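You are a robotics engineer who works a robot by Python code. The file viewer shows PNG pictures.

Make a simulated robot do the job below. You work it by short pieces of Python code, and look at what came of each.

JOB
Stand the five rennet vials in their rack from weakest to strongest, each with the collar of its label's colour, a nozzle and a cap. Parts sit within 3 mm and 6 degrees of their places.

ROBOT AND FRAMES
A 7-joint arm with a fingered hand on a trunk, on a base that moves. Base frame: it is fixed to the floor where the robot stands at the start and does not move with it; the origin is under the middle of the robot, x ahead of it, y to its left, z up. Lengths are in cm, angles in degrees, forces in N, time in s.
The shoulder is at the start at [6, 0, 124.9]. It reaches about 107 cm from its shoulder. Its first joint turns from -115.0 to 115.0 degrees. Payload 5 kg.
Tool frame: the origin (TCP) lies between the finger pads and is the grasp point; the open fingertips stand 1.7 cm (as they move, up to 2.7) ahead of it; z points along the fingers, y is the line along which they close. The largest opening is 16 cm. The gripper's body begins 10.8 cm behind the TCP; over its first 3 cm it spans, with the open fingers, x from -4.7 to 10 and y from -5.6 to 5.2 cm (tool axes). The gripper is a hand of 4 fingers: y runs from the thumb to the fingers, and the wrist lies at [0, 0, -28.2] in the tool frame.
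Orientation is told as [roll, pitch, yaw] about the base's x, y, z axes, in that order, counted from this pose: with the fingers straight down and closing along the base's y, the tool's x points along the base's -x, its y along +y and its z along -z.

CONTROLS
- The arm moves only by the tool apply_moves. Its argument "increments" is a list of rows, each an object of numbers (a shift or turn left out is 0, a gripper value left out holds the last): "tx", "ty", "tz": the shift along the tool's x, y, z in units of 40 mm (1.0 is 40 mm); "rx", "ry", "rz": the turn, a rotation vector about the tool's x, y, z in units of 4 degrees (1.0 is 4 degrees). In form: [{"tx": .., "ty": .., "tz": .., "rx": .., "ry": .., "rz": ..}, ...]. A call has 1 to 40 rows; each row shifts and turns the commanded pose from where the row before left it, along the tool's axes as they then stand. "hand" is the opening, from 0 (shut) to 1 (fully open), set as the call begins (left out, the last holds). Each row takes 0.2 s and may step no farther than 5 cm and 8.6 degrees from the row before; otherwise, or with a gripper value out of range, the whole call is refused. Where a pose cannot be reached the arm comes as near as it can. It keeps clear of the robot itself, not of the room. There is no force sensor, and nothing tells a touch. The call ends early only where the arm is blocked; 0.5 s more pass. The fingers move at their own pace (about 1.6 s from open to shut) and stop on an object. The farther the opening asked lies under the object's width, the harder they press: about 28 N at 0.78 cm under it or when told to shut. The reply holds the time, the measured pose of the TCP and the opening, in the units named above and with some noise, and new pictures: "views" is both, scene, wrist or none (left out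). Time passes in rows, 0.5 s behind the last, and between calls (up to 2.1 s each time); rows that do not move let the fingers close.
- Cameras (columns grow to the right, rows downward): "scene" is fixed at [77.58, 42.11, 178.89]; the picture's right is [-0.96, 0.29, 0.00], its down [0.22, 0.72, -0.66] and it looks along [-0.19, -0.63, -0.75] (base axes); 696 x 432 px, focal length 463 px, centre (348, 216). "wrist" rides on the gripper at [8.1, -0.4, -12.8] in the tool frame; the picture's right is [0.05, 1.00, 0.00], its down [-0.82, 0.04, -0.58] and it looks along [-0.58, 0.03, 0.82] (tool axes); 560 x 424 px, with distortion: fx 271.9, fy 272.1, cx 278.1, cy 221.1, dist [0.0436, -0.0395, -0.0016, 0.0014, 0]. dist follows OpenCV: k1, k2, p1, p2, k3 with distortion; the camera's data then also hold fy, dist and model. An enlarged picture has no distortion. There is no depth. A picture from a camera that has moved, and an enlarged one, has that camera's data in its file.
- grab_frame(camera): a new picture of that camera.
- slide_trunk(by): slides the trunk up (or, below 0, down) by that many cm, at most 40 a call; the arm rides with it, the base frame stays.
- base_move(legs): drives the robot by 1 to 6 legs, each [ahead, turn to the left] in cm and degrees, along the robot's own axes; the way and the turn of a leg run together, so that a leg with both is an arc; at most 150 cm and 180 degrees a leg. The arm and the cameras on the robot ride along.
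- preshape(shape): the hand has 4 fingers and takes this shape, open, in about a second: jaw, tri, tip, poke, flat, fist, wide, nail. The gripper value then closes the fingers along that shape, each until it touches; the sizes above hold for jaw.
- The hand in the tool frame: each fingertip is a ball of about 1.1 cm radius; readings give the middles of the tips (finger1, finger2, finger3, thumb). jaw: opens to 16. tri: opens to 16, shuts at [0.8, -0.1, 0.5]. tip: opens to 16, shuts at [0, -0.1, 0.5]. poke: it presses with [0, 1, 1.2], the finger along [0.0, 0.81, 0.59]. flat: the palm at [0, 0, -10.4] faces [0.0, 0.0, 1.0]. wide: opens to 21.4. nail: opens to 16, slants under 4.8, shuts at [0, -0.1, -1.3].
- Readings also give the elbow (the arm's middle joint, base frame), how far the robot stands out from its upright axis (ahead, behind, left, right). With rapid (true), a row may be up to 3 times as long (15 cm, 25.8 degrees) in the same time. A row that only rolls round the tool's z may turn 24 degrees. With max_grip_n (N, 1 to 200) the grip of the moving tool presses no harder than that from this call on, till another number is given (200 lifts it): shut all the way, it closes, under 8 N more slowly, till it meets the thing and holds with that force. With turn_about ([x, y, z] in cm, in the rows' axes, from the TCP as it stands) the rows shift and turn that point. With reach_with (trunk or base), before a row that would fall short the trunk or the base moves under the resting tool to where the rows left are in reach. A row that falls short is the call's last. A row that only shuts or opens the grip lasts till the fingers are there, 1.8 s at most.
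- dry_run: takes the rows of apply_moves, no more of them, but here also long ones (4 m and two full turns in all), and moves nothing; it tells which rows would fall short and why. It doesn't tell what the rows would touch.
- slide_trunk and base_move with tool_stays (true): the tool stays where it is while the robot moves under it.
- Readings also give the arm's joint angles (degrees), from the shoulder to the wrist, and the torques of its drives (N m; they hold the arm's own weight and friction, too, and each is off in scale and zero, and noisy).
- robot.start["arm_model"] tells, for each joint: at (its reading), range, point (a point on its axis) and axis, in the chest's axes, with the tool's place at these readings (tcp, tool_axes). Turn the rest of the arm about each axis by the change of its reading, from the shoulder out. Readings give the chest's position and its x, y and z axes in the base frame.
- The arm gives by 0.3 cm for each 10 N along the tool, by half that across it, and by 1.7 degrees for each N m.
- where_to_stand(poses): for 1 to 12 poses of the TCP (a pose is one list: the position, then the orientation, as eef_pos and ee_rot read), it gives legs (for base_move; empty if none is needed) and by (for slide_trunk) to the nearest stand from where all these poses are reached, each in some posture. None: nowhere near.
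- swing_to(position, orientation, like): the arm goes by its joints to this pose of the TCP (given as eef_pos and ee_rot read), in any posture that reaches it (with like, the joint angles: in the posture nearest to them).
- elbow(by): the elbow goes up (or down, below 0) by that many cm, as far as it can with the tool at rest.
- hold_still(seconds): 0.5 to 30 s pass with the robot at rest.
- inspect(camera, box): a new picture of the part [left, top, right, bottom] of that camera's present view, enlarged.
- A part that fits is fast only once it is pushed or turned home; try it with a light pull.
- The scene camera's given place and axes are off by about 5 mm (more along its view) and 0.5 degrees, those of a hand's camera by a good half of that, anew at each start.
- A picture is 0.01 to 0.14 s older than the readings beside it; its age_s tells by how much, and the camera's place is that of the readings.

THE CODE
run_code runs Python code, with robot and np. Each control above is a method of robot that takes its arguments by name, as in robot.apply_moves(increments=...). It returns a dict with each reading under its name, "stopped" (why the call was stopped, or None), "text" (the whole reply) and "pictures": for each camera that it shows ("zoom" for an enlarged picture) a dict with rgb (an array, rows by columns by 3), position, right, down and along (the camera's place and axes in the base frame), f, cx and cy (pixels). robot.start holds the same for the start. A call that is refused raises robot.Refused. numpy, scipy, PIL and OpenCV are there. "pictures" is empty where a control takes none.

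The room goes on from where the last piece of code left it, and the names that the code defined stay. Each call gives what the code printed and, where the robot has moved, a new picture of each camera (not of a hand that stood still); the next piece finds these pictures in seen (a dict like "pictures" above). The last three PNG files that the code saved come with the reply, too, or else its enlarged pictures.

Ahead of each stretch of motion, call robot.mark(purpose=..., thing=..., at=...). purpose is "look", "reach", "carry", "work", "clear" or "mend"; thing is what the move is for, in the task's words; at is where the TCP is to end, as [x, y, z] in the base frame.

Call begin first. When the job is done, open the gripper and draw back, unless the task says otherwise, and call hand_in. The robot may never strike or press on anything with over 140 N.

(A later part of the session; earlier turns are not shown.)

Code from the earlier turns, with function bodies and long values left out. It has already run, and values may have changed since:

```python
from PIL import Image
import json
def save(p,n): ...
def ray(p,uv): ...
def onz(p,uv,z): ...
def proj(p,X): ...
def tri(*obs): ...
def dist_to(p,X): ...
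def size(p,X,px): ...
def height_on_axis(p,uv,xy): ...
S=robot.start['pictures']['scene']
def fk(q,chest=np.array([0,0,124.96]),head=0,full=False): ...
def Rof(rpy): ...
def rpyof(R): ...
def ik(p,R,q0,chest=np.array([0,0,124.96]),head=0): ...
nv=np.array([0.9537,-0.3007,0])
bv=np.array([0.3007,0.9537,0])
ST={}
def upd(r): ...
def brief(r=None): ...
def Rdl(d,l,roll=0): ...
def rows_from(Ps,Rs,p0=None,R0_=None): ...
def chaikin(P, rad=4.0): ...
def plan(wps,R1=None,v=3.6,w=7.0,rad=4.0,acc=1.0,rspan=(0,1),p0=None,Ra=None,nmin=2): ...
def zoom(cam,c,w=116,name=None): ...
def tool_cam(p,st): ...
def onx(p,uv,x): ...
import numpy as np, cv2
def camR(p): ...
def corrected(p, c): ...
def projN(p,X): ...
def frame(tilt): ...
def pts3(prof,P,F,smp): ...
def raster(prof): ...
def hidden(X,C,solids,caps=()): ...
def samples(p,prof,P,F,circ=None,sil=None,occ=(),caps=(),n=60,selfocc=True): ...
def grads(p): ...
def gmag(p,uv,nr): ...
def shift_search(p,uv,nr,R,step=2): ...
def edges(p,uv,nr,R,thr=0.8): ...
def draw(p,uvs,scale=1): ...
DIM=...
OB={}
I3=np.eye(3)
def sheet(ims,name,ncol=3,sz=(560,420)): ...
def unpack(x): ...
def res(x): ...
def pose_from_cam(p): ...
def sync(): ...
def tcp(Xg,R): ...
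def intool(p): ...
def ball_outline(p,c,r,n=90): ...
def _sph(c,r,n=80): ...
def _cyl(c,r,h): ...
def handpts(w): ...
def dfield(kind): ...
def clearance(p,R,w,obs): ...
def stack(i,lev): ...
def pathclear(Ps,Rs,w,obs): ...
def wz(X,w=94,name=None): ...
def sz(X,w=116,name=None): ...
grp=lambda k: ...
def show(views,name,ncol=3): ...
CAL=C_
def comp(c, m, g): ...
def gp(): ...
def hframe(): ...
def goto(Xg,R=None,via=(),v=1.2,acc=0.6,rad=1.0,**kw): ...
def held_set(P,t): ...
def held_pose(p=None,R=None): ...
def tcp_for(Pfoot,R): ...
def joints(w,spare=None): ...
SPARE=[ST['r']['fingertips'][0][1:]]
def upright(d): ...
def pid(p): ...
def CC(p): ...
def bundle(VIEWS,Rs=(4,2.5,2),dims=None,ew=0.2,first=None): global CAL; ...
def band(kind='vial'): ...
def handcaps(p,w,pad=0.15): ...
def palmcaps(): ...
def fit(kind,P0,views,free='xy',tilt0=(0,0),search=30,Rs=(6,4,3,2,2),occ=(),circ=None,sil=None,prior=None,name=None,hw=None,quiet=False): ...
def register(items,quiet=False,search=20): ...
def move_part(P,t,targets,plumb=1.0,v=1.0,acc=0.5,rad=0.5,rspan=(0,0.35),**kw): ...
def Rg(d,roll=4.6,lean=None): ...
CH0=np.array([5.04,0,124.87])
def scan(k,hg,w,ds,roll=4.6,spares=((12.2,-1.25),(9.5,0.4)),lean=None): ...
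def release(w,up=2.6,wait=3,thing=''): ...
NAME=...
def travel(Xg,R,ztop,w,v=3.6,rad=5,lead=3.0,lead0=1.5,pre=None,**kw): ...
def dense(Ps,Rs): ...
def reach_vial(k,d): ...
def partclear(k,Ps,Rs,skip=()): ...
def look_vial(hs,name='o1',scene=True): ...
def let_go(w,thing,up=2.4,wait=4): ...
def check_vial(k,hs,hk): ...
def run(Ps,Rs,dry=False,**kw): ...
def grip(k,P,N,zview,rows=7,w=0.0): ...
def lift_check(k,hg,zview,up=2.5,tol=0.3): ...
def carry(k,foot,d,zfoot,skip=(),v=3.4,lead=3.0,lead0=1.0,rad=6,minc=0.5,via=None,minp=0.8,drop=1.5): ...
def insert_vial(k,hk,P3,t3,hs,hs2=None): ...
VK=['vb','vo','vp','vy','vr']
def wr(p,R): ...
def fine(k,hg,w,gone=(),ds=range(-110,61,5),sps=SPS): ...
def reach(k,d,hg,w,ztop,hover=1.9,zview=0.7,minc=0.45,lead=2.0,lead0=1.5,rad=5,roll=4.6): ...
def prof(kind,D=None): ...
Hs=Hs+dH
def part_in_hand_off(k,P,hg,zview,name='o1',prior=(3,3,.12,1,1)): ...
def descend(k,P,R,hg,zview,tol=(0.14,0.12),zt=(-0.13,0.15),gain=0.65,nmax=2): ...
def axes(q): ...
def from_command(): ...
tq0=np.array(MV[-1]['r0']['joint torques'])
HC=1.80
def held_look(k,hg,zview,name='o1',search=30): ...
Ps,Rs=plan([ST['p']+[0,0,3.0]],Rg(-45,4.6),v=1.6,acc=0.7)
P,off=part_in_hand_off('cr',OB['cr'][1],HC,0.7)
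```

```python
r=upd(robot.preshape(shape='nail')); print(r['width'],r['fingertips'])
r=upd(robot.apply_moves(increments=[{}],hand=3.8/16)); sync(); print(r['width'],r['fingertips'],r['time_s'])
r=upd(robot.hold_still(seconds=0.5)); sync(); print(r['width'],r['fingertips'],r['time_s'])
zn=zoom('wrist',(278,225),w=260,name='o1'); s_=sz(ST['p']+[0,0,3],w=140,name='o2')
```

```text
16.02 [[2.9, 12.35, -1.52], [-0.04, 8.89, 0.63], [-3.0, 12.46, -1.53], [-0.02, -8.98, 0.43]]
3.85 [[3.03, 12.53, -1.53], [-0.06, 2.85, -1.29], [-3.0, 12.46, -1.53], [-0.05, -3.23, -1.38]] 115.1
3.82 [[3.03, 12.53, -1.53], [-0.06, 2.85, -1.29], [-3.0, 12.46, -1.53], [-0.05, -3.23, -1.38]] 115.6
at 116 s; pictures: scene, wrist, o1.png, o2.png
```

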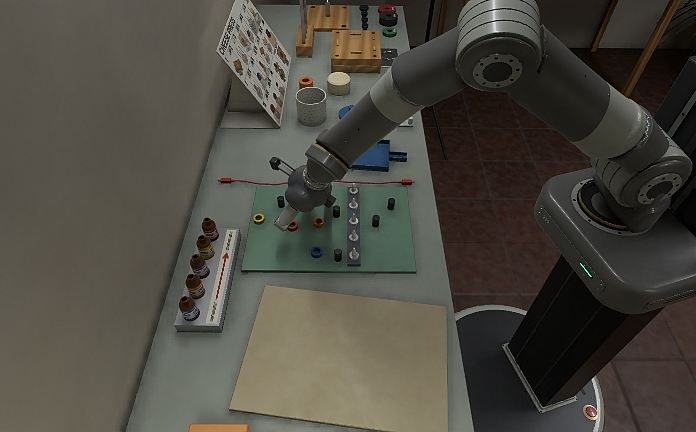

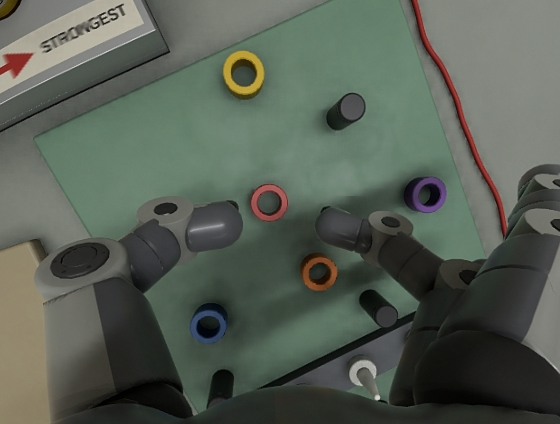

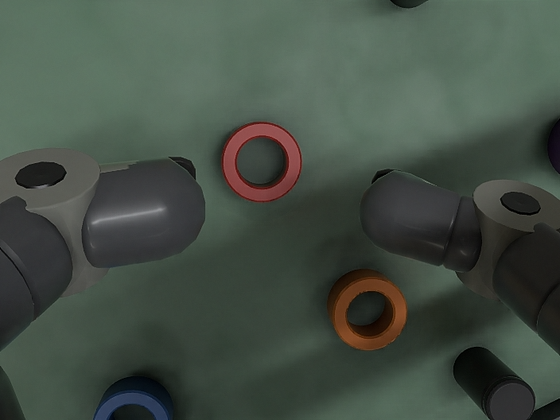

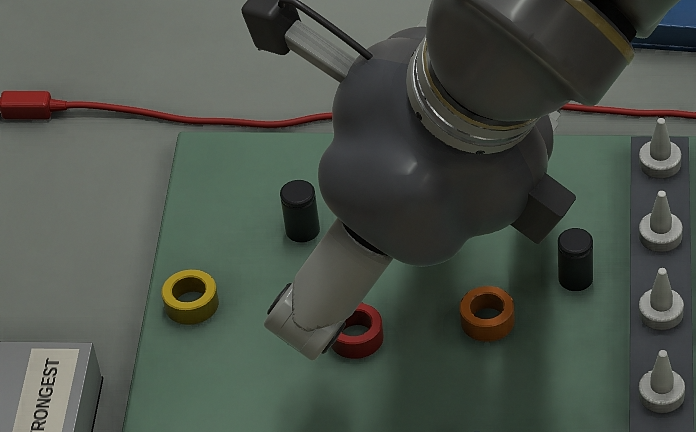

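```python
TW=intool(ST['w'])
for n,uv in dict(thDIP=(165,210),thPIP=(80,263),fDIP=(390,224),fPIP=(465,279)).items(): print(n,onx(TW,uv,1.28))
Tn=intool(zn); Image.fromarray(draw(zn,[ball_outline(Tn,np.array([0,-3.23,-1.38]),1.3,120),ball_outline(Tn,np.array([0,2.88,-1.3]),1.1,120)],2)).save('o1.png')
for uv in((191,162),(379,173)): print('nail corner',[onx(Tn,uv,x) for x in(0.4,0.7)])
```

```text
thDIP [ 1.28  -5.524 -1.775]
thPIP [ 1.28  -7.337 -5.473]
fDIP [ 1.28   5.185 -2.252]
fPIP [ 1.28   6.82  -5.651]
nail corner [array([ 0.4  , -2.466,  0.576]), array([ 0.7  , -2.392,  0.088])]
nail corner [array([0.4  , 2.553, 0.384]), array([ 0.7  ,  2.443, -0.098])]
at 116 s; pictures: o1.png
```

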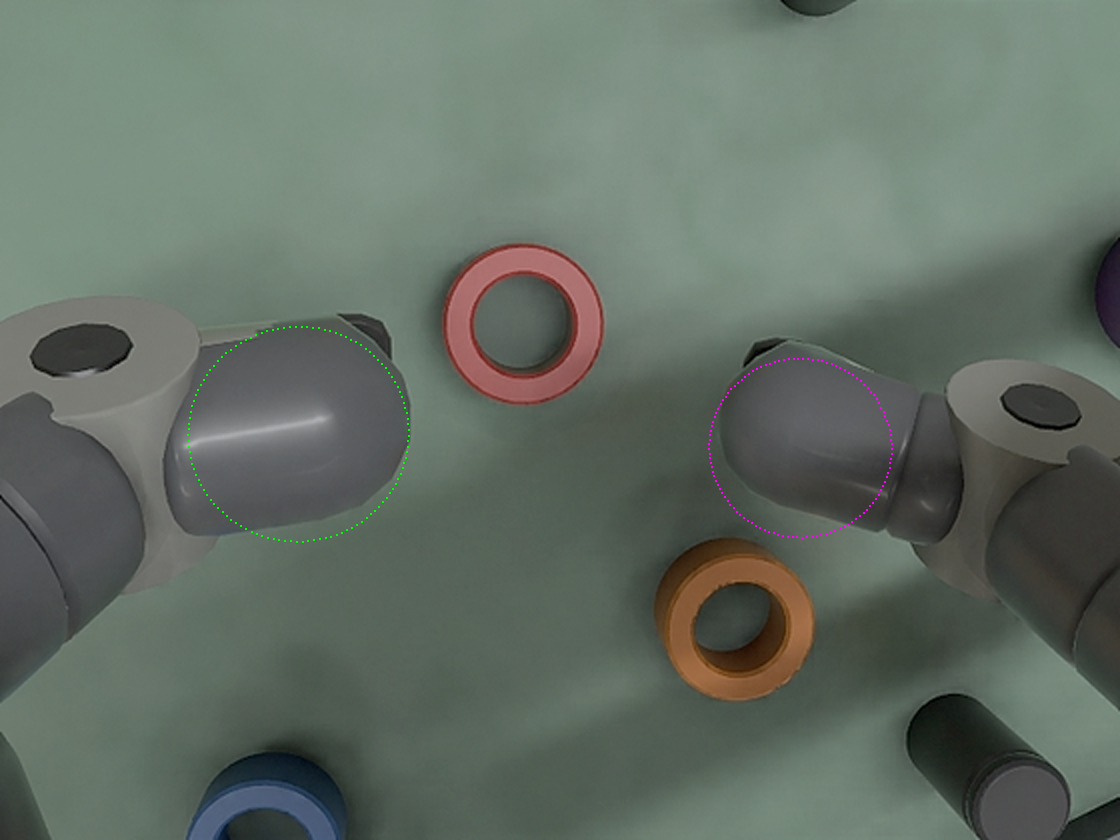

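```python
import os,glob
fs=sorted(glob.glob('*'),key=os.path.getmtime); print(len(fs),fs[:60])
```

```text
42 ['now.json', 'printed.txt', 'rack.png', 'vials.png', 'parts.png', 'v1.png', 'v2.png', 'v3.png', 'p1.png', 'p2.png', 'p3.png', 'w1.png', 'w2.png', 's4.png', 'h1.png', 'b1.png', 'po.png', 'w3.png', 'w4.png', 'w5.png', 'w6.png', 'h2.png', 'a_f.png', 'a_c1.png', 'a_c2.png', 'a_c3.png', 'a_c5.png', 'a_vy.png', 'a_c6.png', 'a_c4.png', 'a_rk.png', 'a_vr.png', 'vis.py', 'b_vo.png', 'b_vr.png', 'diff.png', 'b_s.png', 'b_vb.png', 'o3.png', 'o2.png', 'pics', 'o1.png']
at 116 s; pictures: none, as the robot has not moved
```

```python
fs=sorted(glob.glob('pics/*'),key=os.path.getmtime); print(len(fs),fs[:40])
im=Image.open([f for f in fs if 'wrist' in f][0]); print(im.size,im.info)
```

```text
630 ['pics/024_wrist.json', 'pics/011_zoom.png', 'pics/106_zoom.png', 'pics/289_wrist.png', 'pics/001_scene.png', 'pics/272_zoom.png', 'pics/252_zoom.png', 'pics/090_zoom.json', 'pics/277_zoom.json', 'pics/291_scene.json', 'pics/104_wrist.json', 'pics/125_wrist.png', 'pics/271_wrist.json', 'pics/298_wrist.png', 'pics/106_zoom.json', 'pics/096_wrist.json', 'pics/178_zoom.json', 'pics/199_zoom.png', 'pics/190_zoom.png', 'pics/241_zoom.json', 'pics/230_wrist.json', 'pics/140_wrist.json', 'pics/210_scene.png', 'pics/066_zoom.json', 'pics/101_zoom.json', 'pics/203_zoom.png', 'pics/157_zoom.json', 'pics/007_zoom.json', 'pics/129_scene.json', 'pics/328_wrist.png', 'pics/073_wrist.json', 'pics/031_zoom.json', 'pics/083_wrist.png', 'pics/070_zoom.json', 'pics/092_scene.png', 'pics/012_zoom.json', 'pics/314_zoom.json', 'pics/279_wrist.png', 'pics/054_zoom.json', 'pics/022_scene.json']
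Traceback (most recent call last):
  File "code78", line 3, in <module>
    im=Image.open([f for f in fs if 'wrist' in f][0]); print(im.size,im.info)
PIL.UnidentifiedImageError: cannot identify image file 'pics/024_wrist.json'
at 116 s; pictures: none, as the robot has not moved
```

```python
ws=sorted(glob.glob('pics/0[0-4]*_wrist.json'))
for f in ws[:6]: print(f,json.load(open(f)).get('position'))
def loadpic(f):
    p={k:(np.array(v) if isinstance(v,list) else v) for k,v in json.load(open(f)).items()}; p['rgb']=np.asarray(Image.open(f[:-4]+'png').convert('RGB')); p['cam']='wrist'; return p
WA=robot.start['pictures']['wrist']; WB=[p for p in map(loadpic,ws[:6]) if abs(p['position'][0]+7.94)<0.3][0]
def crop(p,b,s=4): return cv2.resize(draw(p,[])[b[1]:b[3],b[0]:b[2]],None,fx=s,fy=s,interpolation=cv2.INTER_CUBIC)
Image.fromarray(np.vstack([crop(WA,(0,30,440,250),3),crop(WB,(0,30,440,250),3)])).save('o1.png')
```

```text
pics/000_wrist.json [-12.95, -60.28, 123.7]
pics/001_wrist.json [-12.95, -60.28, 123.7]
pics/021_wrist.json [-12.95, -60.29, 123.71]
pics/024_wrist.json [-7.94, -60.25, 123.7]
pics/028_wrist.json [61.71, -27.47, 122.92]
pics/039_wrist.json [61.71, -27.47, 122.92]
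at 116 s; pictures: o1.png
```

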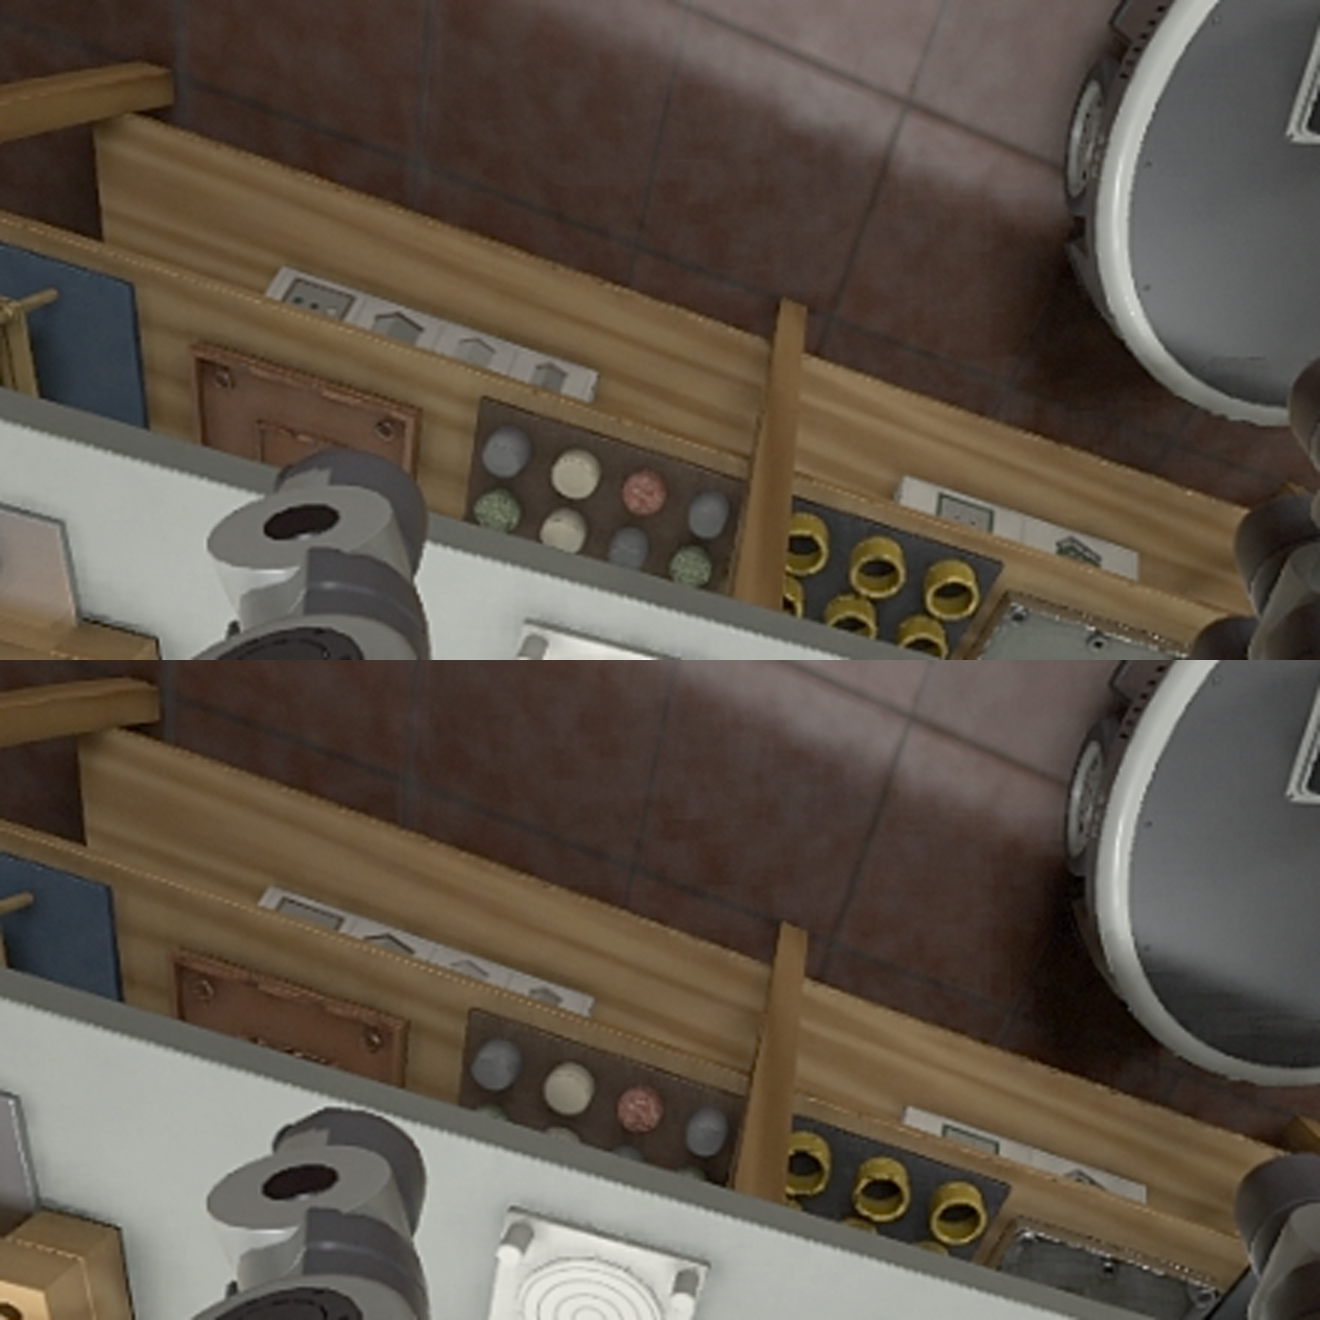

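```python
ca,cb_=corrected(WA,CAL['wrist']),corrected(WB,CAL['wrist'])
u=lambda x,y:(x/3,y/3+30)
for n,a,b in [('leg2 foot',(782,298),(782,261)),('leg2 foot b',(807,308),(807,271)),('leg1 foot',(172,70),(160,27)),('low shelf',(128,113),(113,67)),('tray up',(484,397),(472,348)),('tray2',(1002,562),(1009,523)),('manual',(283,267),(272,227)),('leg3',(1287,483),(1300,456))]:
    X,e=tri((ca,u(*a)),(cb_,u(*b))); X0=onz(cb_,u(*b),0); print(n,X,e,'n %.1f b %.1f'%(X@nv,X@bv),'| on floor n %.1f b %.1f'%(X0@nv,X0@bv))
print('base n,b',np.array([5.04,0,0])@nv,np.array([5.04,0,0])@bv)
# the wall: foot of the wall on the bench, in the scene picture
for uv in[(127,430),(160,330),(200,190),(222,120)]:
    X=onz(corrected(S,CAL['scene']),uv,86.2); print('wall',(X@nv).round(1))
print('holes n',Hs@nv)
```

```text
leg2 foot [ 22.54 -66.08   3.41] [0.09, 0.09] n 41.4 b -56.2 | on floor n 42.3 b -56.2
leg2 foot b [ 23.21 -62.43   5.36] [0.14, 0.14] n 40.9 b -52.6 | on floor n 42.4 b -52.4
leg1 foot [  -1.21 -151.41   -9.05] [0.05, 0.05] n 44.4 b -144.8 | on floor n 42.1 b -139.0
low shelf [   2.28 -148.59    6.17] [0.09, 0.09] n 46.9 b -141.0 | on floor n 48.8 b -145.4
tray up [ 21.61 -94.47  44.69] [0.11, 0.11] n 49.0 b -83.6 | on floor n 71.1 b -97.1
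tray2 [ 36.95 -39.24  48.55] [0.07, 0.07] n 47.0 b -26.3 | on floor n 70.9 b -4.7
manual [  20.73 -134.58    6.35] [0.01, 0.01] n 60.2 b -122.1 | on floor n 62.9 b -125.5
leg3 [49.84 18.3   2.87] [0.04, 0.04] n 42.0 b 32.4 | on floor n 42.8 b 34.7
base n,b 4.806648 1.5155280000000002
wall 101.8
wall 101.1
wall 101.5
wall 101.1
holes n [94.148 94.114 94.087 94.065 94.034]
at 116 s; pictures: none, as the robot has not moved
```

```python
_joints_tip=joints; SHAPE=['nail']; OFFS=np.array([0.165,0,0.115])
def joints(w,spare=None):
    F=_joints_tip(w,spare)
    if SHAPE[0]=='nail':
        a=w/2; A_=np.array
        F[0]=[(A_([0,a+1.0,-1.3]),1.1),(A_([0,a+3.28,-2.25]),1.0),(A_([0,6.82-.45*(1.9-a),-5.65]),1.3),(A_([0,4.2,-10.4]),1.3)]
        F[1]=[(A_([0,-a-1.3,-1.38]),1.3),(A_([0,-a-3.62,-1.8]),1.3),(A_([0,-7.34+.5*(1.9-a),-5.47]),1.6),(A_([0,-4.2,-10.4]),1.5)]
    return [[(c+(OFFS if i==0 else 0),r) for i,(c,r) in enumerate(f)] for f in F]
def clearance(p,R,w,obs):
    X=np.vstack(handpts(w)+[np.array([[x,y,z] for x in(10.7,) for y in(-1.9,1.1) for z in(-12.5,-15)])])@R.T+p; best=(9,None)
    for k,(kind,P) in obs.items():
        if kind=='hole': continue
        r=np.hypot(*(X[:,:2]-P[:2]).T); z=X[:,2]-P[2]; m=(r<7.5)&(z>-4.5)&(z<14.5)
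        if m.any():
            d=dfield(kind)[((z[m]+5)/.04).astype(int),(r[m]/.04).astype(int)].min()
            if d<best[0]: best=(round(float(d),2),k)
    wall=101.3-(X@nv).max()
    if wall<best[0]: best=(round(float(wall),2),'wall')
    return best
G=np.array([0,-0.08,-1.33])+OFFS
SPN=((12.5,-1.53),(11.5,-0.8))
def fine(k,hg,w,gone=(),ds=range(-110,61,5),sps=SPN,roll=3.0,lean=None):
    o={a:b for a,b in OB.items() if a!=k and a not in gone}; out=[]
    for d in ds:
        R=Rg(d,roll,lean); p=tcp(OB[k][1]+[0,0,hg],R); c=[]
        for sp in sps: SPARE[0]=sp; c.append(clearance(p,R,w,o))
        c=min(c,key=lambda t:t[0]); out.append('%d:%.1f%s'%(d,c[0],c[1] if c[0]<1.5 else ''))
    SPARE[0]=(12.4,-1.45); print(k,' '.join(out))
gone=[]
for k in('cr','cy','cp','co','cb'): fine(k,1.5,3.8,gone); gone.append(k)
for lean,dx in((27,0),(15,5),(10,6)):
  for d in(-55,-62,-68):
    R=Rg(d,3 if lean>20 else 1.5,lean); out=[]
    for i,k in enumerate(VK):
        o={j:OB[j] for j in VK if j!=k}
        for j in VK[i+1:]: o['c'+j]=('collar',OB[j][1]+[0,0,DIM['vT']])
        p=tcp(OB[k][1]+[0,0,DIM['vT']+1.5],R); q,e=ik(p,R,np.array([-5,75,-43,42,5,60,115.]),CH0+[dx,0,0])
        out.append((clearance(p,R,2.4,o),clearance(p,R,3.6,o)[0],int(q[3]),round(float(e),1)))
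    print(lean,d,out)
```

```text
cr -110:0.0k2 -105:0.0k2 -100:0.0k2 -95:0.0k2 -90:0.0co -85:0.0co -80:0.0co -75:0.0co -70:0.0k2 -65:0.0k2 -60:0.0k2 -55:0.2k2 -50:0.6cp -45:0.7cp -40:0.0cp -35:0.0cp -30:0.0cp -25:0.0cp -20:0.0cp -15:0.0cp -10:0.2cp -5:0.2k5 0:0.1k5 5:0.3k5 10:0.6k5 15:0.0k5 20:0.0k5 25:0.0k5 30:0.0k5 35:0.0k5 40:0.0k5 45:0.0k5 50:0.0k5 55:0.0co 60:0.0co
cy -110:1.2co -105:0.4co -100:0.1co -95:0.2co -90:0.8co -85:1.4k5 -80:0.9k5 -75:0.6k5 -70:0.4k5 -65:0.4k5 -60:0.3k5 -55:0.1k5 -50:0.0k5 -45:0.1k5 -40:0.0k5 -35:0.0k5 -30:0.0k5 -25:0.1k5 -20:0.1k5 -15:0.3k5 -10:0.6k5 -5:1.1k5 0:1.6 5:2.2 10:2.9 15:3.5 20:4.0 25:4.4 30:4.6 35:4.7 40:4.8 45:4.5 50:4.0 55:3.4 60:2.9
cp -110:0.0n4 -105:0.0k5 -100:0.0k5 -95:0.0n5 -90:0.0n5 -85:0.0n5 -80:0.0n5 -75:0.0n5 -70:0.0n5 -65:0.5n5 -60:1.0n5 -55:1.7 -50:2.2 -45:2.8 -40:2.4 -35:2.0 -30:1.8 -25:1.7 -20:1.8 -15:2.0 -10:1.4k2 -5:0.9k2 0:0.3k2 5:0.0k2 10:0.2k2 15:0.5k2 20:0.9k2 25:1.2k2 30:1.5 35:1.9 40:2.2 45:1.6 50:1.1n5 55:1.1n5 60:1.3n5
co -110:0.0n2 -105:0.0n2 -100:0.0k3 -95:0.0k3 -90:0.0k2 -85:0.0k2 -80:0.0k2 -75:0.0k2 -70:0.0k2 -65:0.0k2 -60:0.0k2 -55:0.0k2 -50:0.0k2 -45:0.0k2 -40:0.0k2 -35:0.2n4 -30:0.8n5 -25:1.3k2 -20:1.4cb -15:1.4cb -10:1.5 -5:1.6 0:1.8 5:2.1 10:1.3k5 15:0.3k5 20:0.0k5 25:0.0k5 30:0.0k5 35:0.0k5 40:0.5k5 45:0.0k5 50:0.0k5 55:0.0k5 60:0.0k5
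cb -110:0.0k1 -105:0.0k1 -100:0.0k1 -95:0.0k1 -90:0.0k1 -85:0.0n1 -80:0.0n1 -75:0.0n1 -70:0.0n2 -65:0.0n2 -60:0.0n2 -55:0.0k2 -50:0.0k2 -45:0.0k2 -40:0.0n3 -35:0.0n3 -30:0.0k2 -25:0.0k2 -20:0.0k2 -15:0.2k2 -10:0.5k2 -5:1.2k2 0:2.0 5:1.6 10:1.2k1 15:0.8k1 20:0.3k1 25:0.0k1 30:0.0k1 35:0.0k1 40:0.0k1 45:0.0k1 50:0.0k1 55:0.0k1 60:0.0k1
27 -55 [((1.36, 'cvo'), 1.17, 34, 0.0), ((0.56, 'vb'), 0.68, 42, 0.0), ((0.68, 'vo'), 0.74, 44, 0.0), ((0.37, 'vp'), 0.52, 47, 0.0), ((0.48, 'vy'), 0.59, 47, 0.0)]
27 -62 [((1.54, 'wall'), 1.33, 21, 0.0), ((1.08, 'vb'), 1.15, 34, 0.0), ((1.14, 'vo'), 1.26, 37, 0.0), ((0.94, 'vp'), 1.0, 41, 0.0), ((1.02, 'vy'), 1.12, 41, 0.0)]
27 -68 [((0.88, 'wall'), 0.65, 11, 0.7), ((0.99, 'wall'), 0.76, 22, 0.0), ((0.81, 'wall'), 0.58, 29, 0.0), ((1.04, 'wall'), 0.81, 34, 0.0), ((1.14, 'wall'), 0.91, 35, 0.0)]
15 -55 [((0.07, 'wall'), 0.07, 46, 0.0), ((0.17, 'wall'), 0.17, 50, 0.0), ((-0.01, 'wall'), -0.01, 51, 0.0), ((0.23, 'wall'), 0.23, 51, 0.0), ((0.32, 'wall'), 0.32, 50, 0.0)]
15 -62 [((0.45, 'wall'), 0.45, 43, 0.0), ((0.55, 'wall'), 0.55, 47, 0.0), ((0.37, 'wall'), 0.37, 48, 0.0), ((0.61, 'wall'), 0.61, 49, 0.0), ((0.7, 'wall'), 0.7, 47, 0.0)]
15 -68 [((0.42, 'wall'), 0.19, 39, 0.0), ((0.52, 'wall'), 0.29, 44, 0.0), ((0.34, 'wall'), 0.11, 45, 0.0), ((0.58, 'wall'), 0.35, 46, 0.0), ((0.67, 'wall'), 0.44, 45, 0.0)]
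10 -55 [((-0.84, 'wall'), -0.84, 43, 0.0), ((-0.74, 'wall'), -0.74, 47, 0.0), ((-0.92, 'wall'), -0.92, 47, 0.0), ((-0.68, 'wall'), -0.68, 47, 0.0), ((-0.59, 'wall'), -0.59, 45, 0.0)]
10 -62 [((-0.37, 'wall'), -0.37, 41, 0.0), ((-0.26, 'wall'), -0.26, 45, 0.0), ((-0.44, 'wall'), -0.44, 45, 0.0), ((-0.21, 'wall'), -0.21, 45, 0.0), ((-0.11, 'wall'), -0.11, 43, 0.0)]
10 -68 [((0.13, 'wall'), -0.04, 38, 0.0), ((0.24, 'wall'), 0.07, 42, 0.0), ((0.06, 'wall'), -0.11, 43, 0.0), ((0.29, 'wall'), 0.12, 43, 0.0), ((0.39, 'wall'), 0.22, 41, 0.0)]
at 116 s; pictures: none, as the robot has not moved
```

```python
R=Rg(-47,3.0); HC=1.7
robot.mark(purpose='reach',thing='red collar, with the nail pinch',at=tcp(OB['cr'][1]+[0,0,1.5],R).tolist())
P,off=part_in_hand_off('cr',OB['cr'][1],HC,0.7); tq0=np.array(ST['r']['joint torques'])
Xg=P+[0,0,HC]
Gs,Rs=plan([Xg+[0,0,2.5],Xg],R,v=1.3,acc=0.5,rad=1,p0=gp(),rspan=(0,0.5)); Ps=np.array([g-Q@G for g,Q in zip(Gs,Rs)])
print(pathclear(Ps,Rs,3.8,OB)); run(Ps,Rs)
P,off=part_in_hand_off('cr',P,HC,0.7); print(np.array(ST['r']['joint torques'])-tq0,ST['r']['fingertips'])
```

```text
collar P [ 67.164 -35.41   87.069] tilt [0. 0.] d [-0.004  0.006  0.066] sd [0.01 0.   0.05] med [0.19] n [360]
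off [ 0.748 -0.083 -5.636]
(0.48, 'cr', 6)
n 7 err [0.004 0.08  0.108] [-0.194  0.455 -0.062] w 3.82 q [11.6, 54.3, -20.3, 99.9, 22.7, 5.4, 90.9]
collar P [ 67.18  -35.426  87.031] tilt [0. 0.] d [ 0.016 -0.016  0.028] sd [0.01 0.   0.03] med [0.2] n [363]
off [ 0.075  0.066 -0.146]
[-1.35 -1.   -0.49  0.    0.13 -0.11 -0.13] [[3.03, 12.53, -1.53], [-0.06, 2.85, -1.29], [-2.99, 12.4, -1.56], [-0.05, -3.23, -1.38]]
at 117 s; pictures: scene, wrist, o1.png
```

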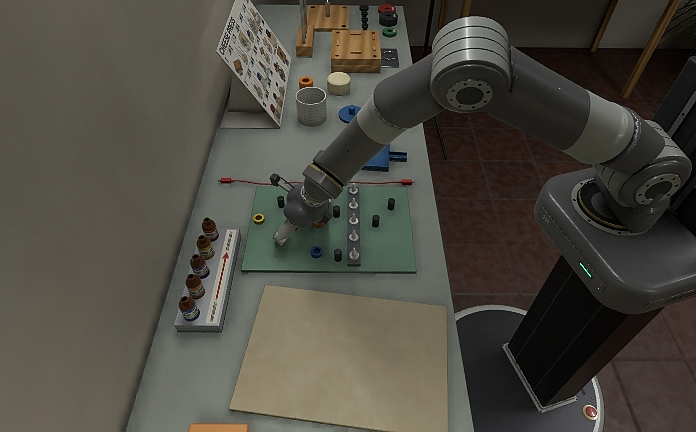

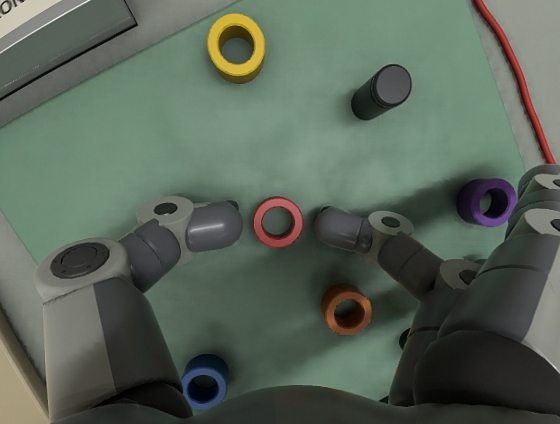

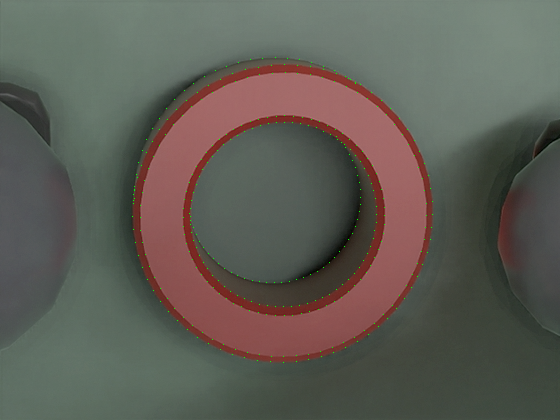

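```python
def wrench(tq0):
    dt=np.array(ST['r']['joint torques'])-tq0; ax=axes(ST['q']); wt=np.array([1.5,1,1.5,.7,.2,.2,.12]); out=[]
    for n,c in dict(thumb=[0,-3.2,-1.3],finger=[0,2.9,-1.3],spare=[-3,12.4,-1.5]).items():
        X=ST['p']+ST['R']@np.array(c); J=np.array([np.cross(a,(X-o)/100) for o,a in ax]); out.append(-J[:,2])
    from scipy.optimize import nnls
    return dt,nnls(np.array(out).T/wt[:,None],dt/wt)
tq1=np.array(ST['r']['joint torques']); tqm=(tq0+tq1)/2
goto(gp()+hframe().T@[0.04,0.03,-0.33],v=0.4,acc=0.3)
P,off=part_in_hand_off('cr',P,HC,0.7); print(wrench(tqm),ST['r']['fingertips'])
```

```text
n 2 err [ 0.084 -0.074  0.296] [-0.058 -0.113 -0.047] w 3.85 q [12.0, 54.7, -20.0, 99.5, 22.8, 5.2, 90.8]
collar P [ 67.19  -35.447  87.172] tilt [0. 0.] d [ 0.009 -0.021  0.169] sd [0.01 0.   0.03] med [0.2] n [362]
off [-0.053  0.054  0.029]
(array([ 1.165,  1.98 , -0.125,  2.21 ,  0.005,  0.485, -0.065]), (array([3.884, 0.574, 0.   ]), 1.7544414828406032)) [[3.03, 12.53, -1.53], [-0.06, 2.85, -1.29], [-2.97, 12.52, -1.52], [-0.05, -3.23, -1.38]]
at 118 s; pictures: scene, wrist, o1.png
```

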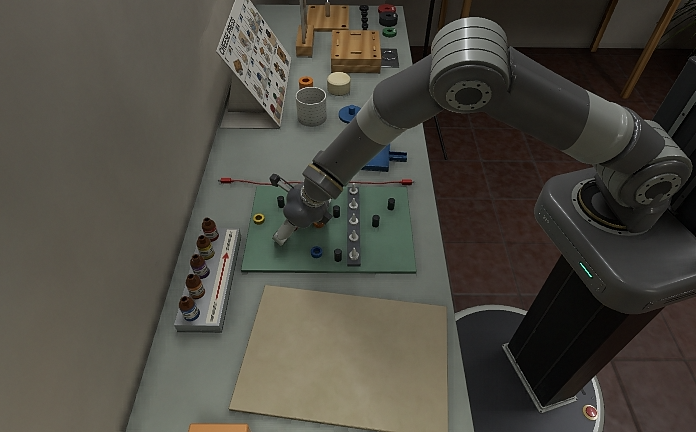

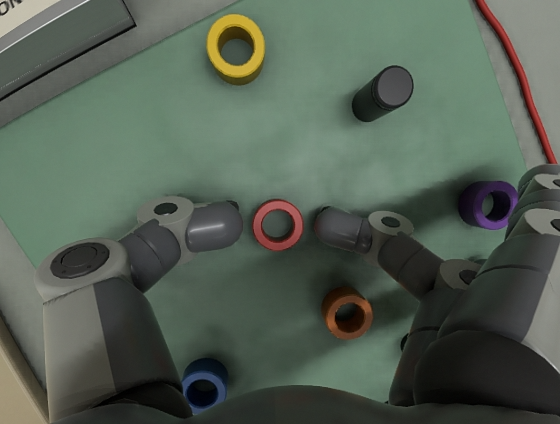

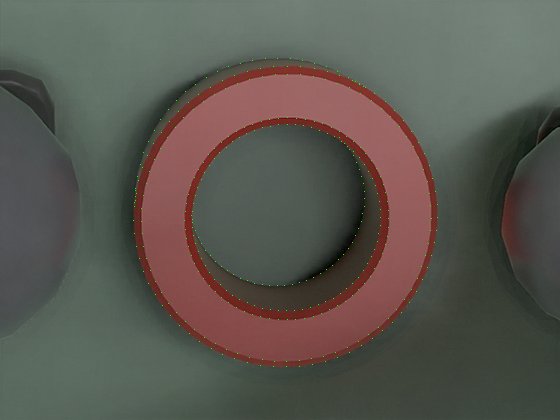

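```python
HC=1.67
P2,t2=grip('cr',P,5,0.7,rows=7); print('collar in tool',ST['hP']+ST['hF']@[0,0,HC]); print(wrench(tqm))
```

```text
w 2.06 [[2.96, 10.34, -0.07], [0.05, 1.95, -1.14], [-2.95, 12.17, -1.25], [0.0, -2.56, -1.41]] 120.2
collar P [ 66.95  -35.599  87.083] tilt [-1.1  1.1] d [-0.239 -0.152 -0.088] sd [0.01 0.01 0.03 0.43 0.43] med [0.17] n [269]
collar in tool [ 0.143 -0.209 -1.3  ]
(array([-2.095,  0.89 ,  2.875,  0.77 ,  0.375,  0.245,  0.145]), (array([0.   , 0.   , 2.887]), 2.2747055683850554))
at 120 s; pictures: scene, wrist, o2.png
```

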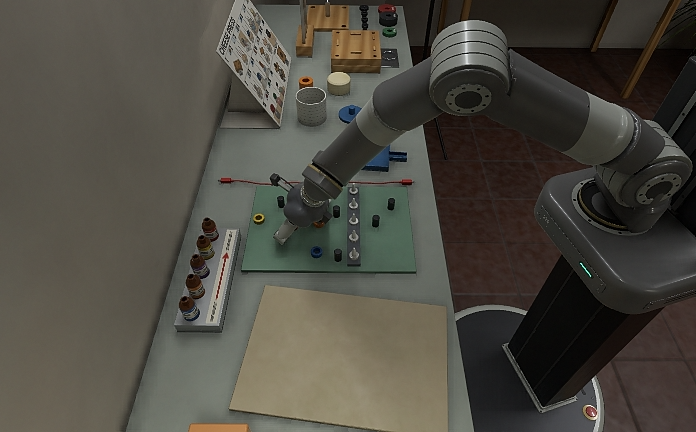

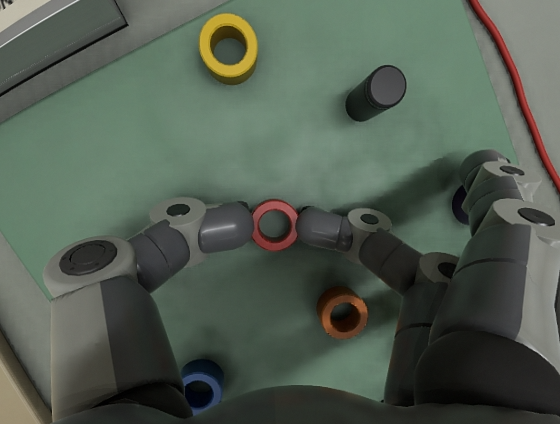

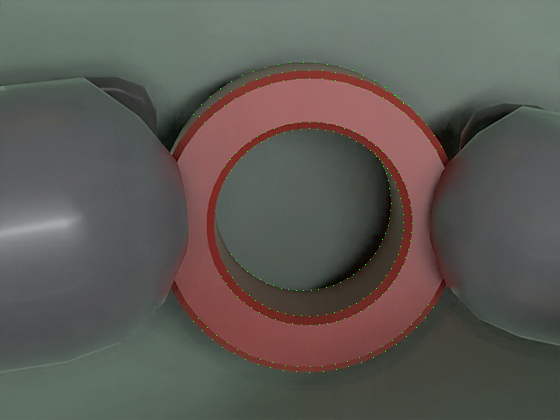

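```python
robot.mark(purpose='carry',thing='red collar to the red vial',at=tcp(OB['vr'][1]+[0,0,DIM['vT']+1.67],Rg(-62,3)).tolist())
goto(gp()+[0,0,1.1],v=0.6,acc=0.3)
P2,t2=held_look('cr',HC,0.7)
```

```text
n 4 err [0.08  0.306 0.024] [ 0.22  -0.19   0.047] w 2.07 q [11.2, 53.6, -20.9, 100.2, 22.6, 6.1, 90.6]
collar P [ 67.03  -35.293  88.205] tilt [-1.   1.2] d [-0.001 -0.002 -0.003] sd [0.01 0.01 0.03 0.45 0.46] med [0.18] n [269]
grip point in tool [ 0.142 -0.216 -1.296] w 2.07 [0.05, 1.95, -1.14] [0.0, -2.56, -1.41]
at 121 s; pictures: scene, wrist, o1.png
```

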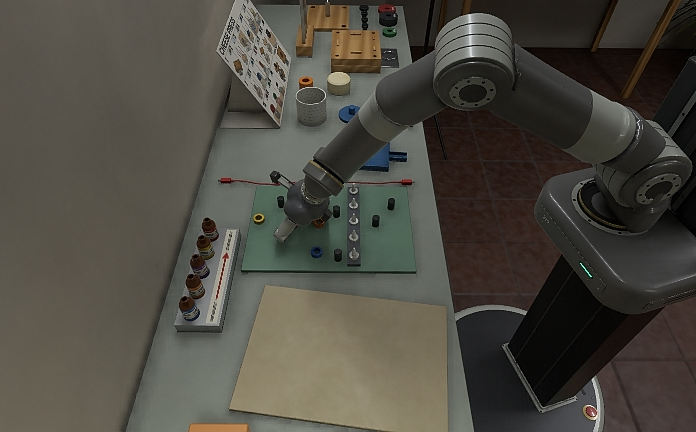

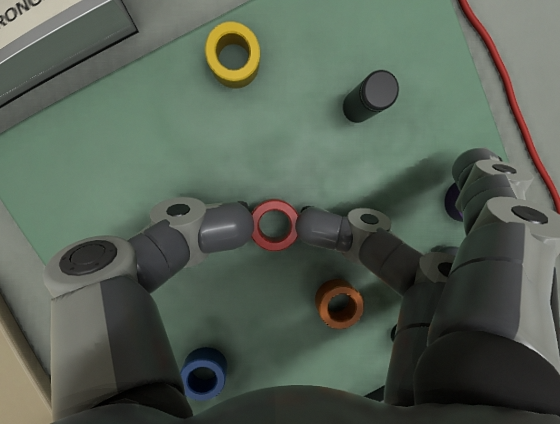

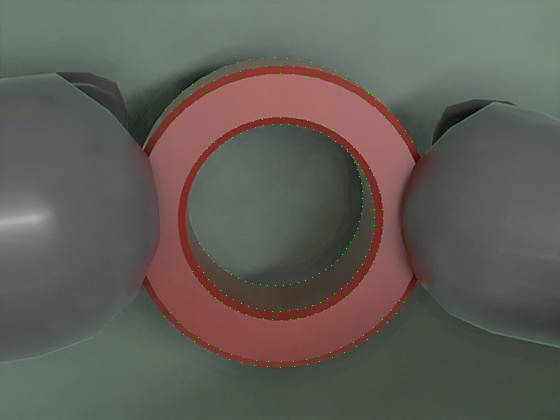

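```python
SPARE[0]=(9.6,0.4)
def neck_top(vk): return OB[vk][1]+[0,0,DIM['vH']]
r=carry('cr',neck_top('vr')+[0,0,0.7],-63,97.6,skip=('vr',),lead=1.0,lead0=1.0,rad=5,minc=0.45,minp=0.6,drop=0.9)
def look_collar(k,vk,name='o1',tilt=False):
    Pp,tp_=held_pose(); v=wz(Pp+[0,0,0.7]); P2,t2=fit('collar',Pp,[v],'xyzab',tilt0=tp_,search=10,quiet=True); held_set(P2,t2); i1=ST['ims'][0]; m1=ST['fit']['med'][0]
    Pv,tv=fit('vial',OB[vk][1],[v],'xyzab' if tilt else 'xyz',occ=[(prof('collar'),P2,frame(t2))],circ=[6,8,10,5,4,3],sil=[],prior=[3,3,.1,3,3],search=40,quiet=True)
    top=Pv+frame(tv)@[0,0,DIM['vH']]
    sheet([i1,ST['ims'][0]],name,2)
    print('collar tilt',t2.round(1),'med',round(m1,2),'| vial d',Pv-OB[vk][1],tv.round(1),ST['fit']['n'],np.round(ST['fit']['med'],2),'| foot-necktop',P2-top,'in tool',ST['hP']+ST['hF']@[0,0,HC])
    return P2,t2,top
P2,t2,top=look_collar('cr','vr')
```

```text
clear hand (1.37, 'vr', 38) part (2.39, 'vy')
13 every row is in reach
n 13 err [ 0.097 -0.33  -0.108] [ 0.093 -0.217  0.342] w 2.03 q [5.7, 76.4, -42.1, 43.3, 10.0, 57.3, 111.4]
collar tilt [ 0.9 -1.8] med 0.15 | vial d [ 0.04  -0.124  0.034] [0. 0.] [190] [0.42] | foot-necktop [ 0.059 -0.241  0.529] in tool [ 0.157 -0.151 -1.251]
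at 125 s; pictures: scene, wrist, o1.png
```

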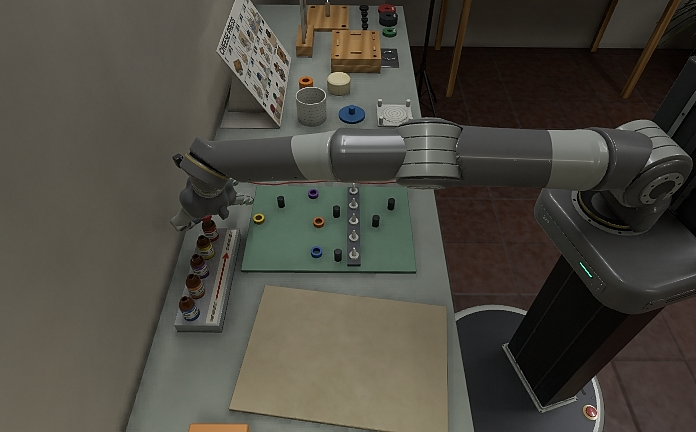

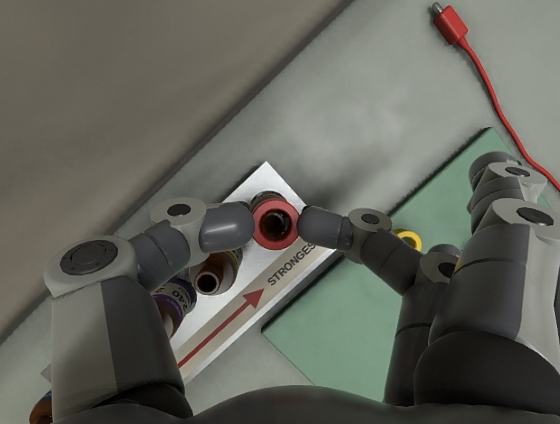

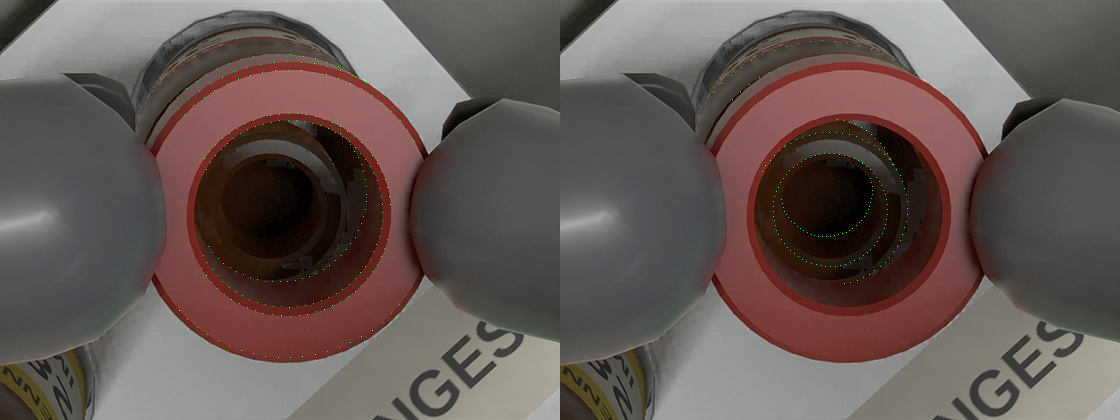

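```python
xy=P2[:2]+0.85*(top-P2)[:2]
move_part(P2,t2,[np.r_[xy,top[2]+0.35],np.r_[xy,top[2]+0.17]],v=0.4,acc=0.3,plumb=0.8,rspan=(0,.7))
P2,t2,top=look_collar('cr','vr')
```

```text
n 3 err [-0.053  0.208  0.007] [-0.018 -0.202  0.016] w 2.03 q [5.5, 77.5, -42.9, 41.6, 8.8, 59.3, 111.7]
collar tilt [ 0.3 -0.7] med 0.21 | vial d [ 0.031  0.027 -0.018] [0. 0.] [189] [0.27] | foot-necktop [-0.03   0.021  0.232] in tool [ 0.16  -0.15  -1.253]
at 126 s; pictures: scene, wrist, o1.png
```

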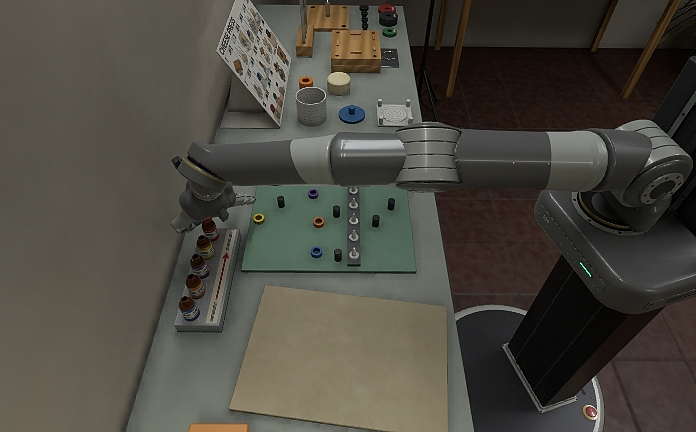

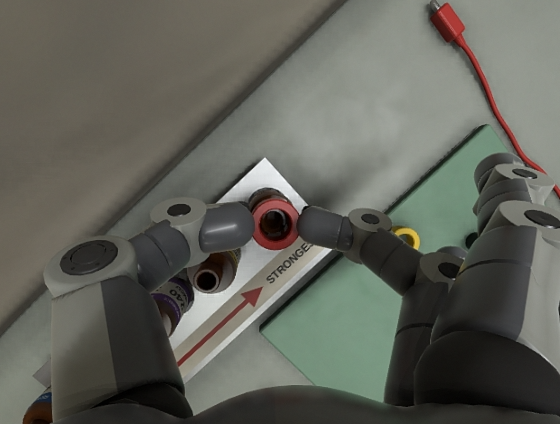

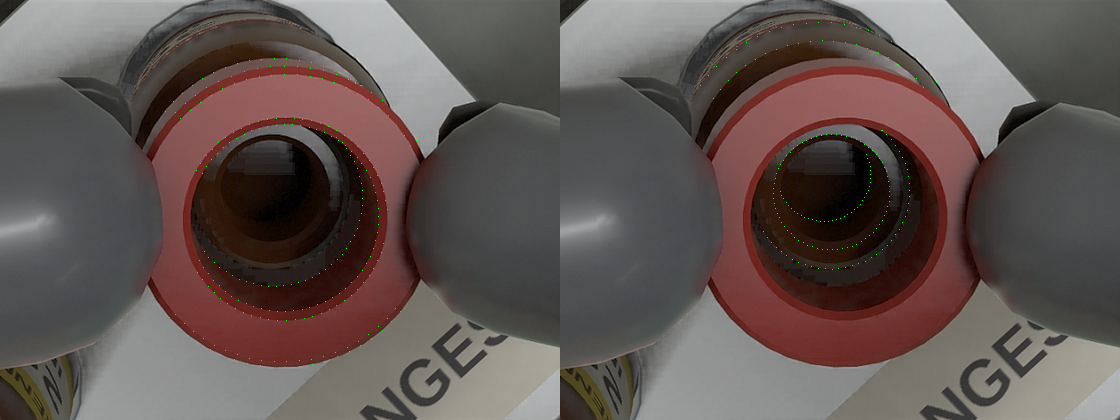

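```python
NH=DIM['vH']-DIM['vT']; tq0=np.array(ST['r']['joint torques'])
xy=P2[:2]+0.5*(top-P2)[:2]
move_part(P2,t2,[np.r_[xy,top[2]-0.3],np.r_[xy,top[2]-NH-0.05]],v=0.6,acc=0.3,plumb=0)
P2,t2,top=look_collar('cr','vr',tilt=True); print(wrench(tq0))
```

```text
n 5 err [-0.029  0.113 -0.004] [ 0.052 -0.027  0.055] w 2.1 q [5.7, 79.2, -42.7, 40.8, 9.3, 58.1, 112.7]
collar tilt [-0.1 -0. ] med 0.18 | vial d [-0.037  0.088  0.032] [-0.1  0. ] [241] [0.24] | foot-necktop [-0.003  0.042 -1.518] in tool [ 0.195 -0.144 -1.336]
(array([ 0.55,  2.26,  0.57,  1.47,  0.33,  0.21, -0.04]), (array([2.117, 0.509, 0.64 ]), 1.0989735895451223))
at 127 s; pictures: scene, wrist, o1.png
```

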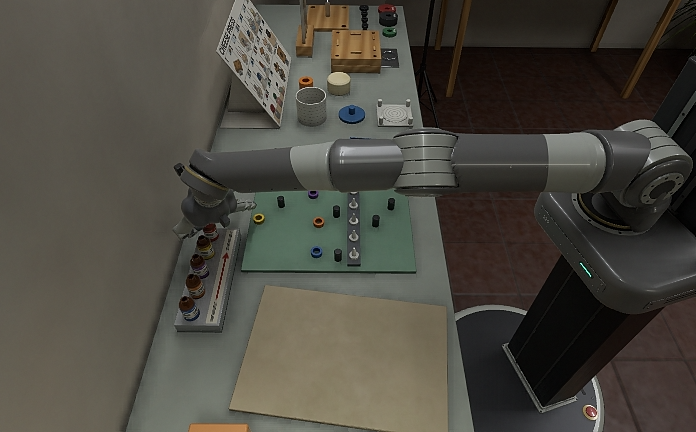

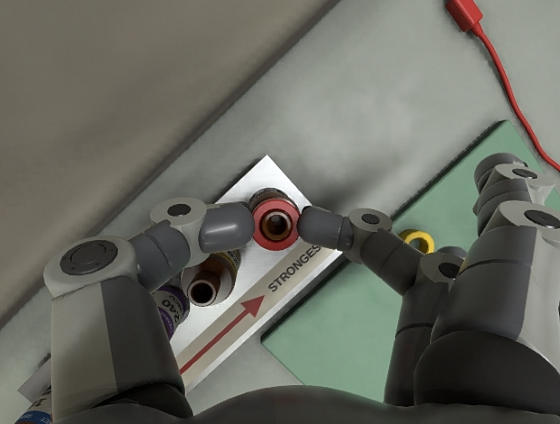

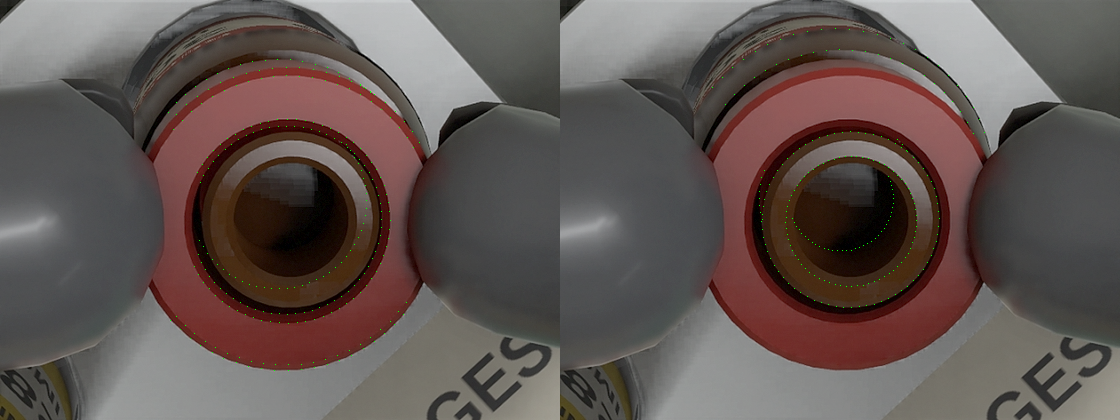

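```python
def let_go(w,thing,up=2.4,wait=4):
    r=release(w,up=up,wait=wait,thing=thing); SPARE[0]=(12.4,-1.45); return r
def check_collar(k,vk):
    P0=OB[vk][1]+[0,0,DIM['vT']]; v=wz(P0+[0,0,0.7])
    Pc,tc=fit('collar',P0,[v],'xyzab',occ=[(prof('vial'),OB[vk][1],I3)],circ=[2,3,4,5],quiet=True); i1=ST['ims'][0]
    Pv,tv=fit('vial',OB[vk][1],[v],'xyzab',occ=[(prof('collar'),Pc,frame(tc))],circ=[6,8,10,4,3],sil=[],prior=[3,3,.1,3,3],quiet=True)
    sheet([i1,ST['ims'][0]],'o2',2); sh=Pv+frame(tv)@[0,0,DIM['vT']]
    print(k,'on shoulder',Pc-sh,'tilt',tc.round(1),'vial d',sh-P0,tv.round(1)); OB[k][1]=P0+np.r_[(Pc-sh)[:2],0]
let_go(3.8,NAME['cr']); check_collar('cr','vr')
fine('cy',1.67,3.8,ds=range(-100,21,5),sps=((12.5,-1.53),(11.5,-0.8),(10.3,-0.07)))
s_=sz(OB['cp'][1]); Pp_,_=fit('collar',OB['cp'][1],[s_],'xy',search=8)
```

```text
n 8 err [-0.033 -0.018 -0.048] [0.051 0.05  0.025] w 3.8 q [5.3, 76.9, -42.9, 42.1, 8.7, 59.4, 111.5]
cr on shoulder [ 0.002  0.073 -0.02 ] tilt [ 0.1 -0.1] vial d [-0.014  0.037  0.044] [ 0.1 -0. ]
cy -100:0.1co -95:0.2co -90:0.8co -85:0.4k5 -80:0.3k5 -75:0.0k5 -70:0.0k5 -65:0.1k5 -60:0.3k5 -55:0.1k5 -50:0.0k5 -45:0.0k5 -40:0.0k5 -35:0.0k5 -30:0.0k5 -25:0.0k5 -20:0.0k5 -15:0.0k5 -10:0.3k5 -5:0.8k5 0:1.3k5 5:1.9 10:2.5 15:3.1 20:3.8
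collar P [ 59.03  -44.899  87.003] tilt [0. 0.] d [-0.003  0.005  0.   ] sd [0.02 0.02] med [0.2] n [354]
at 130 s; pictures: scene, wrist, o2.png
```

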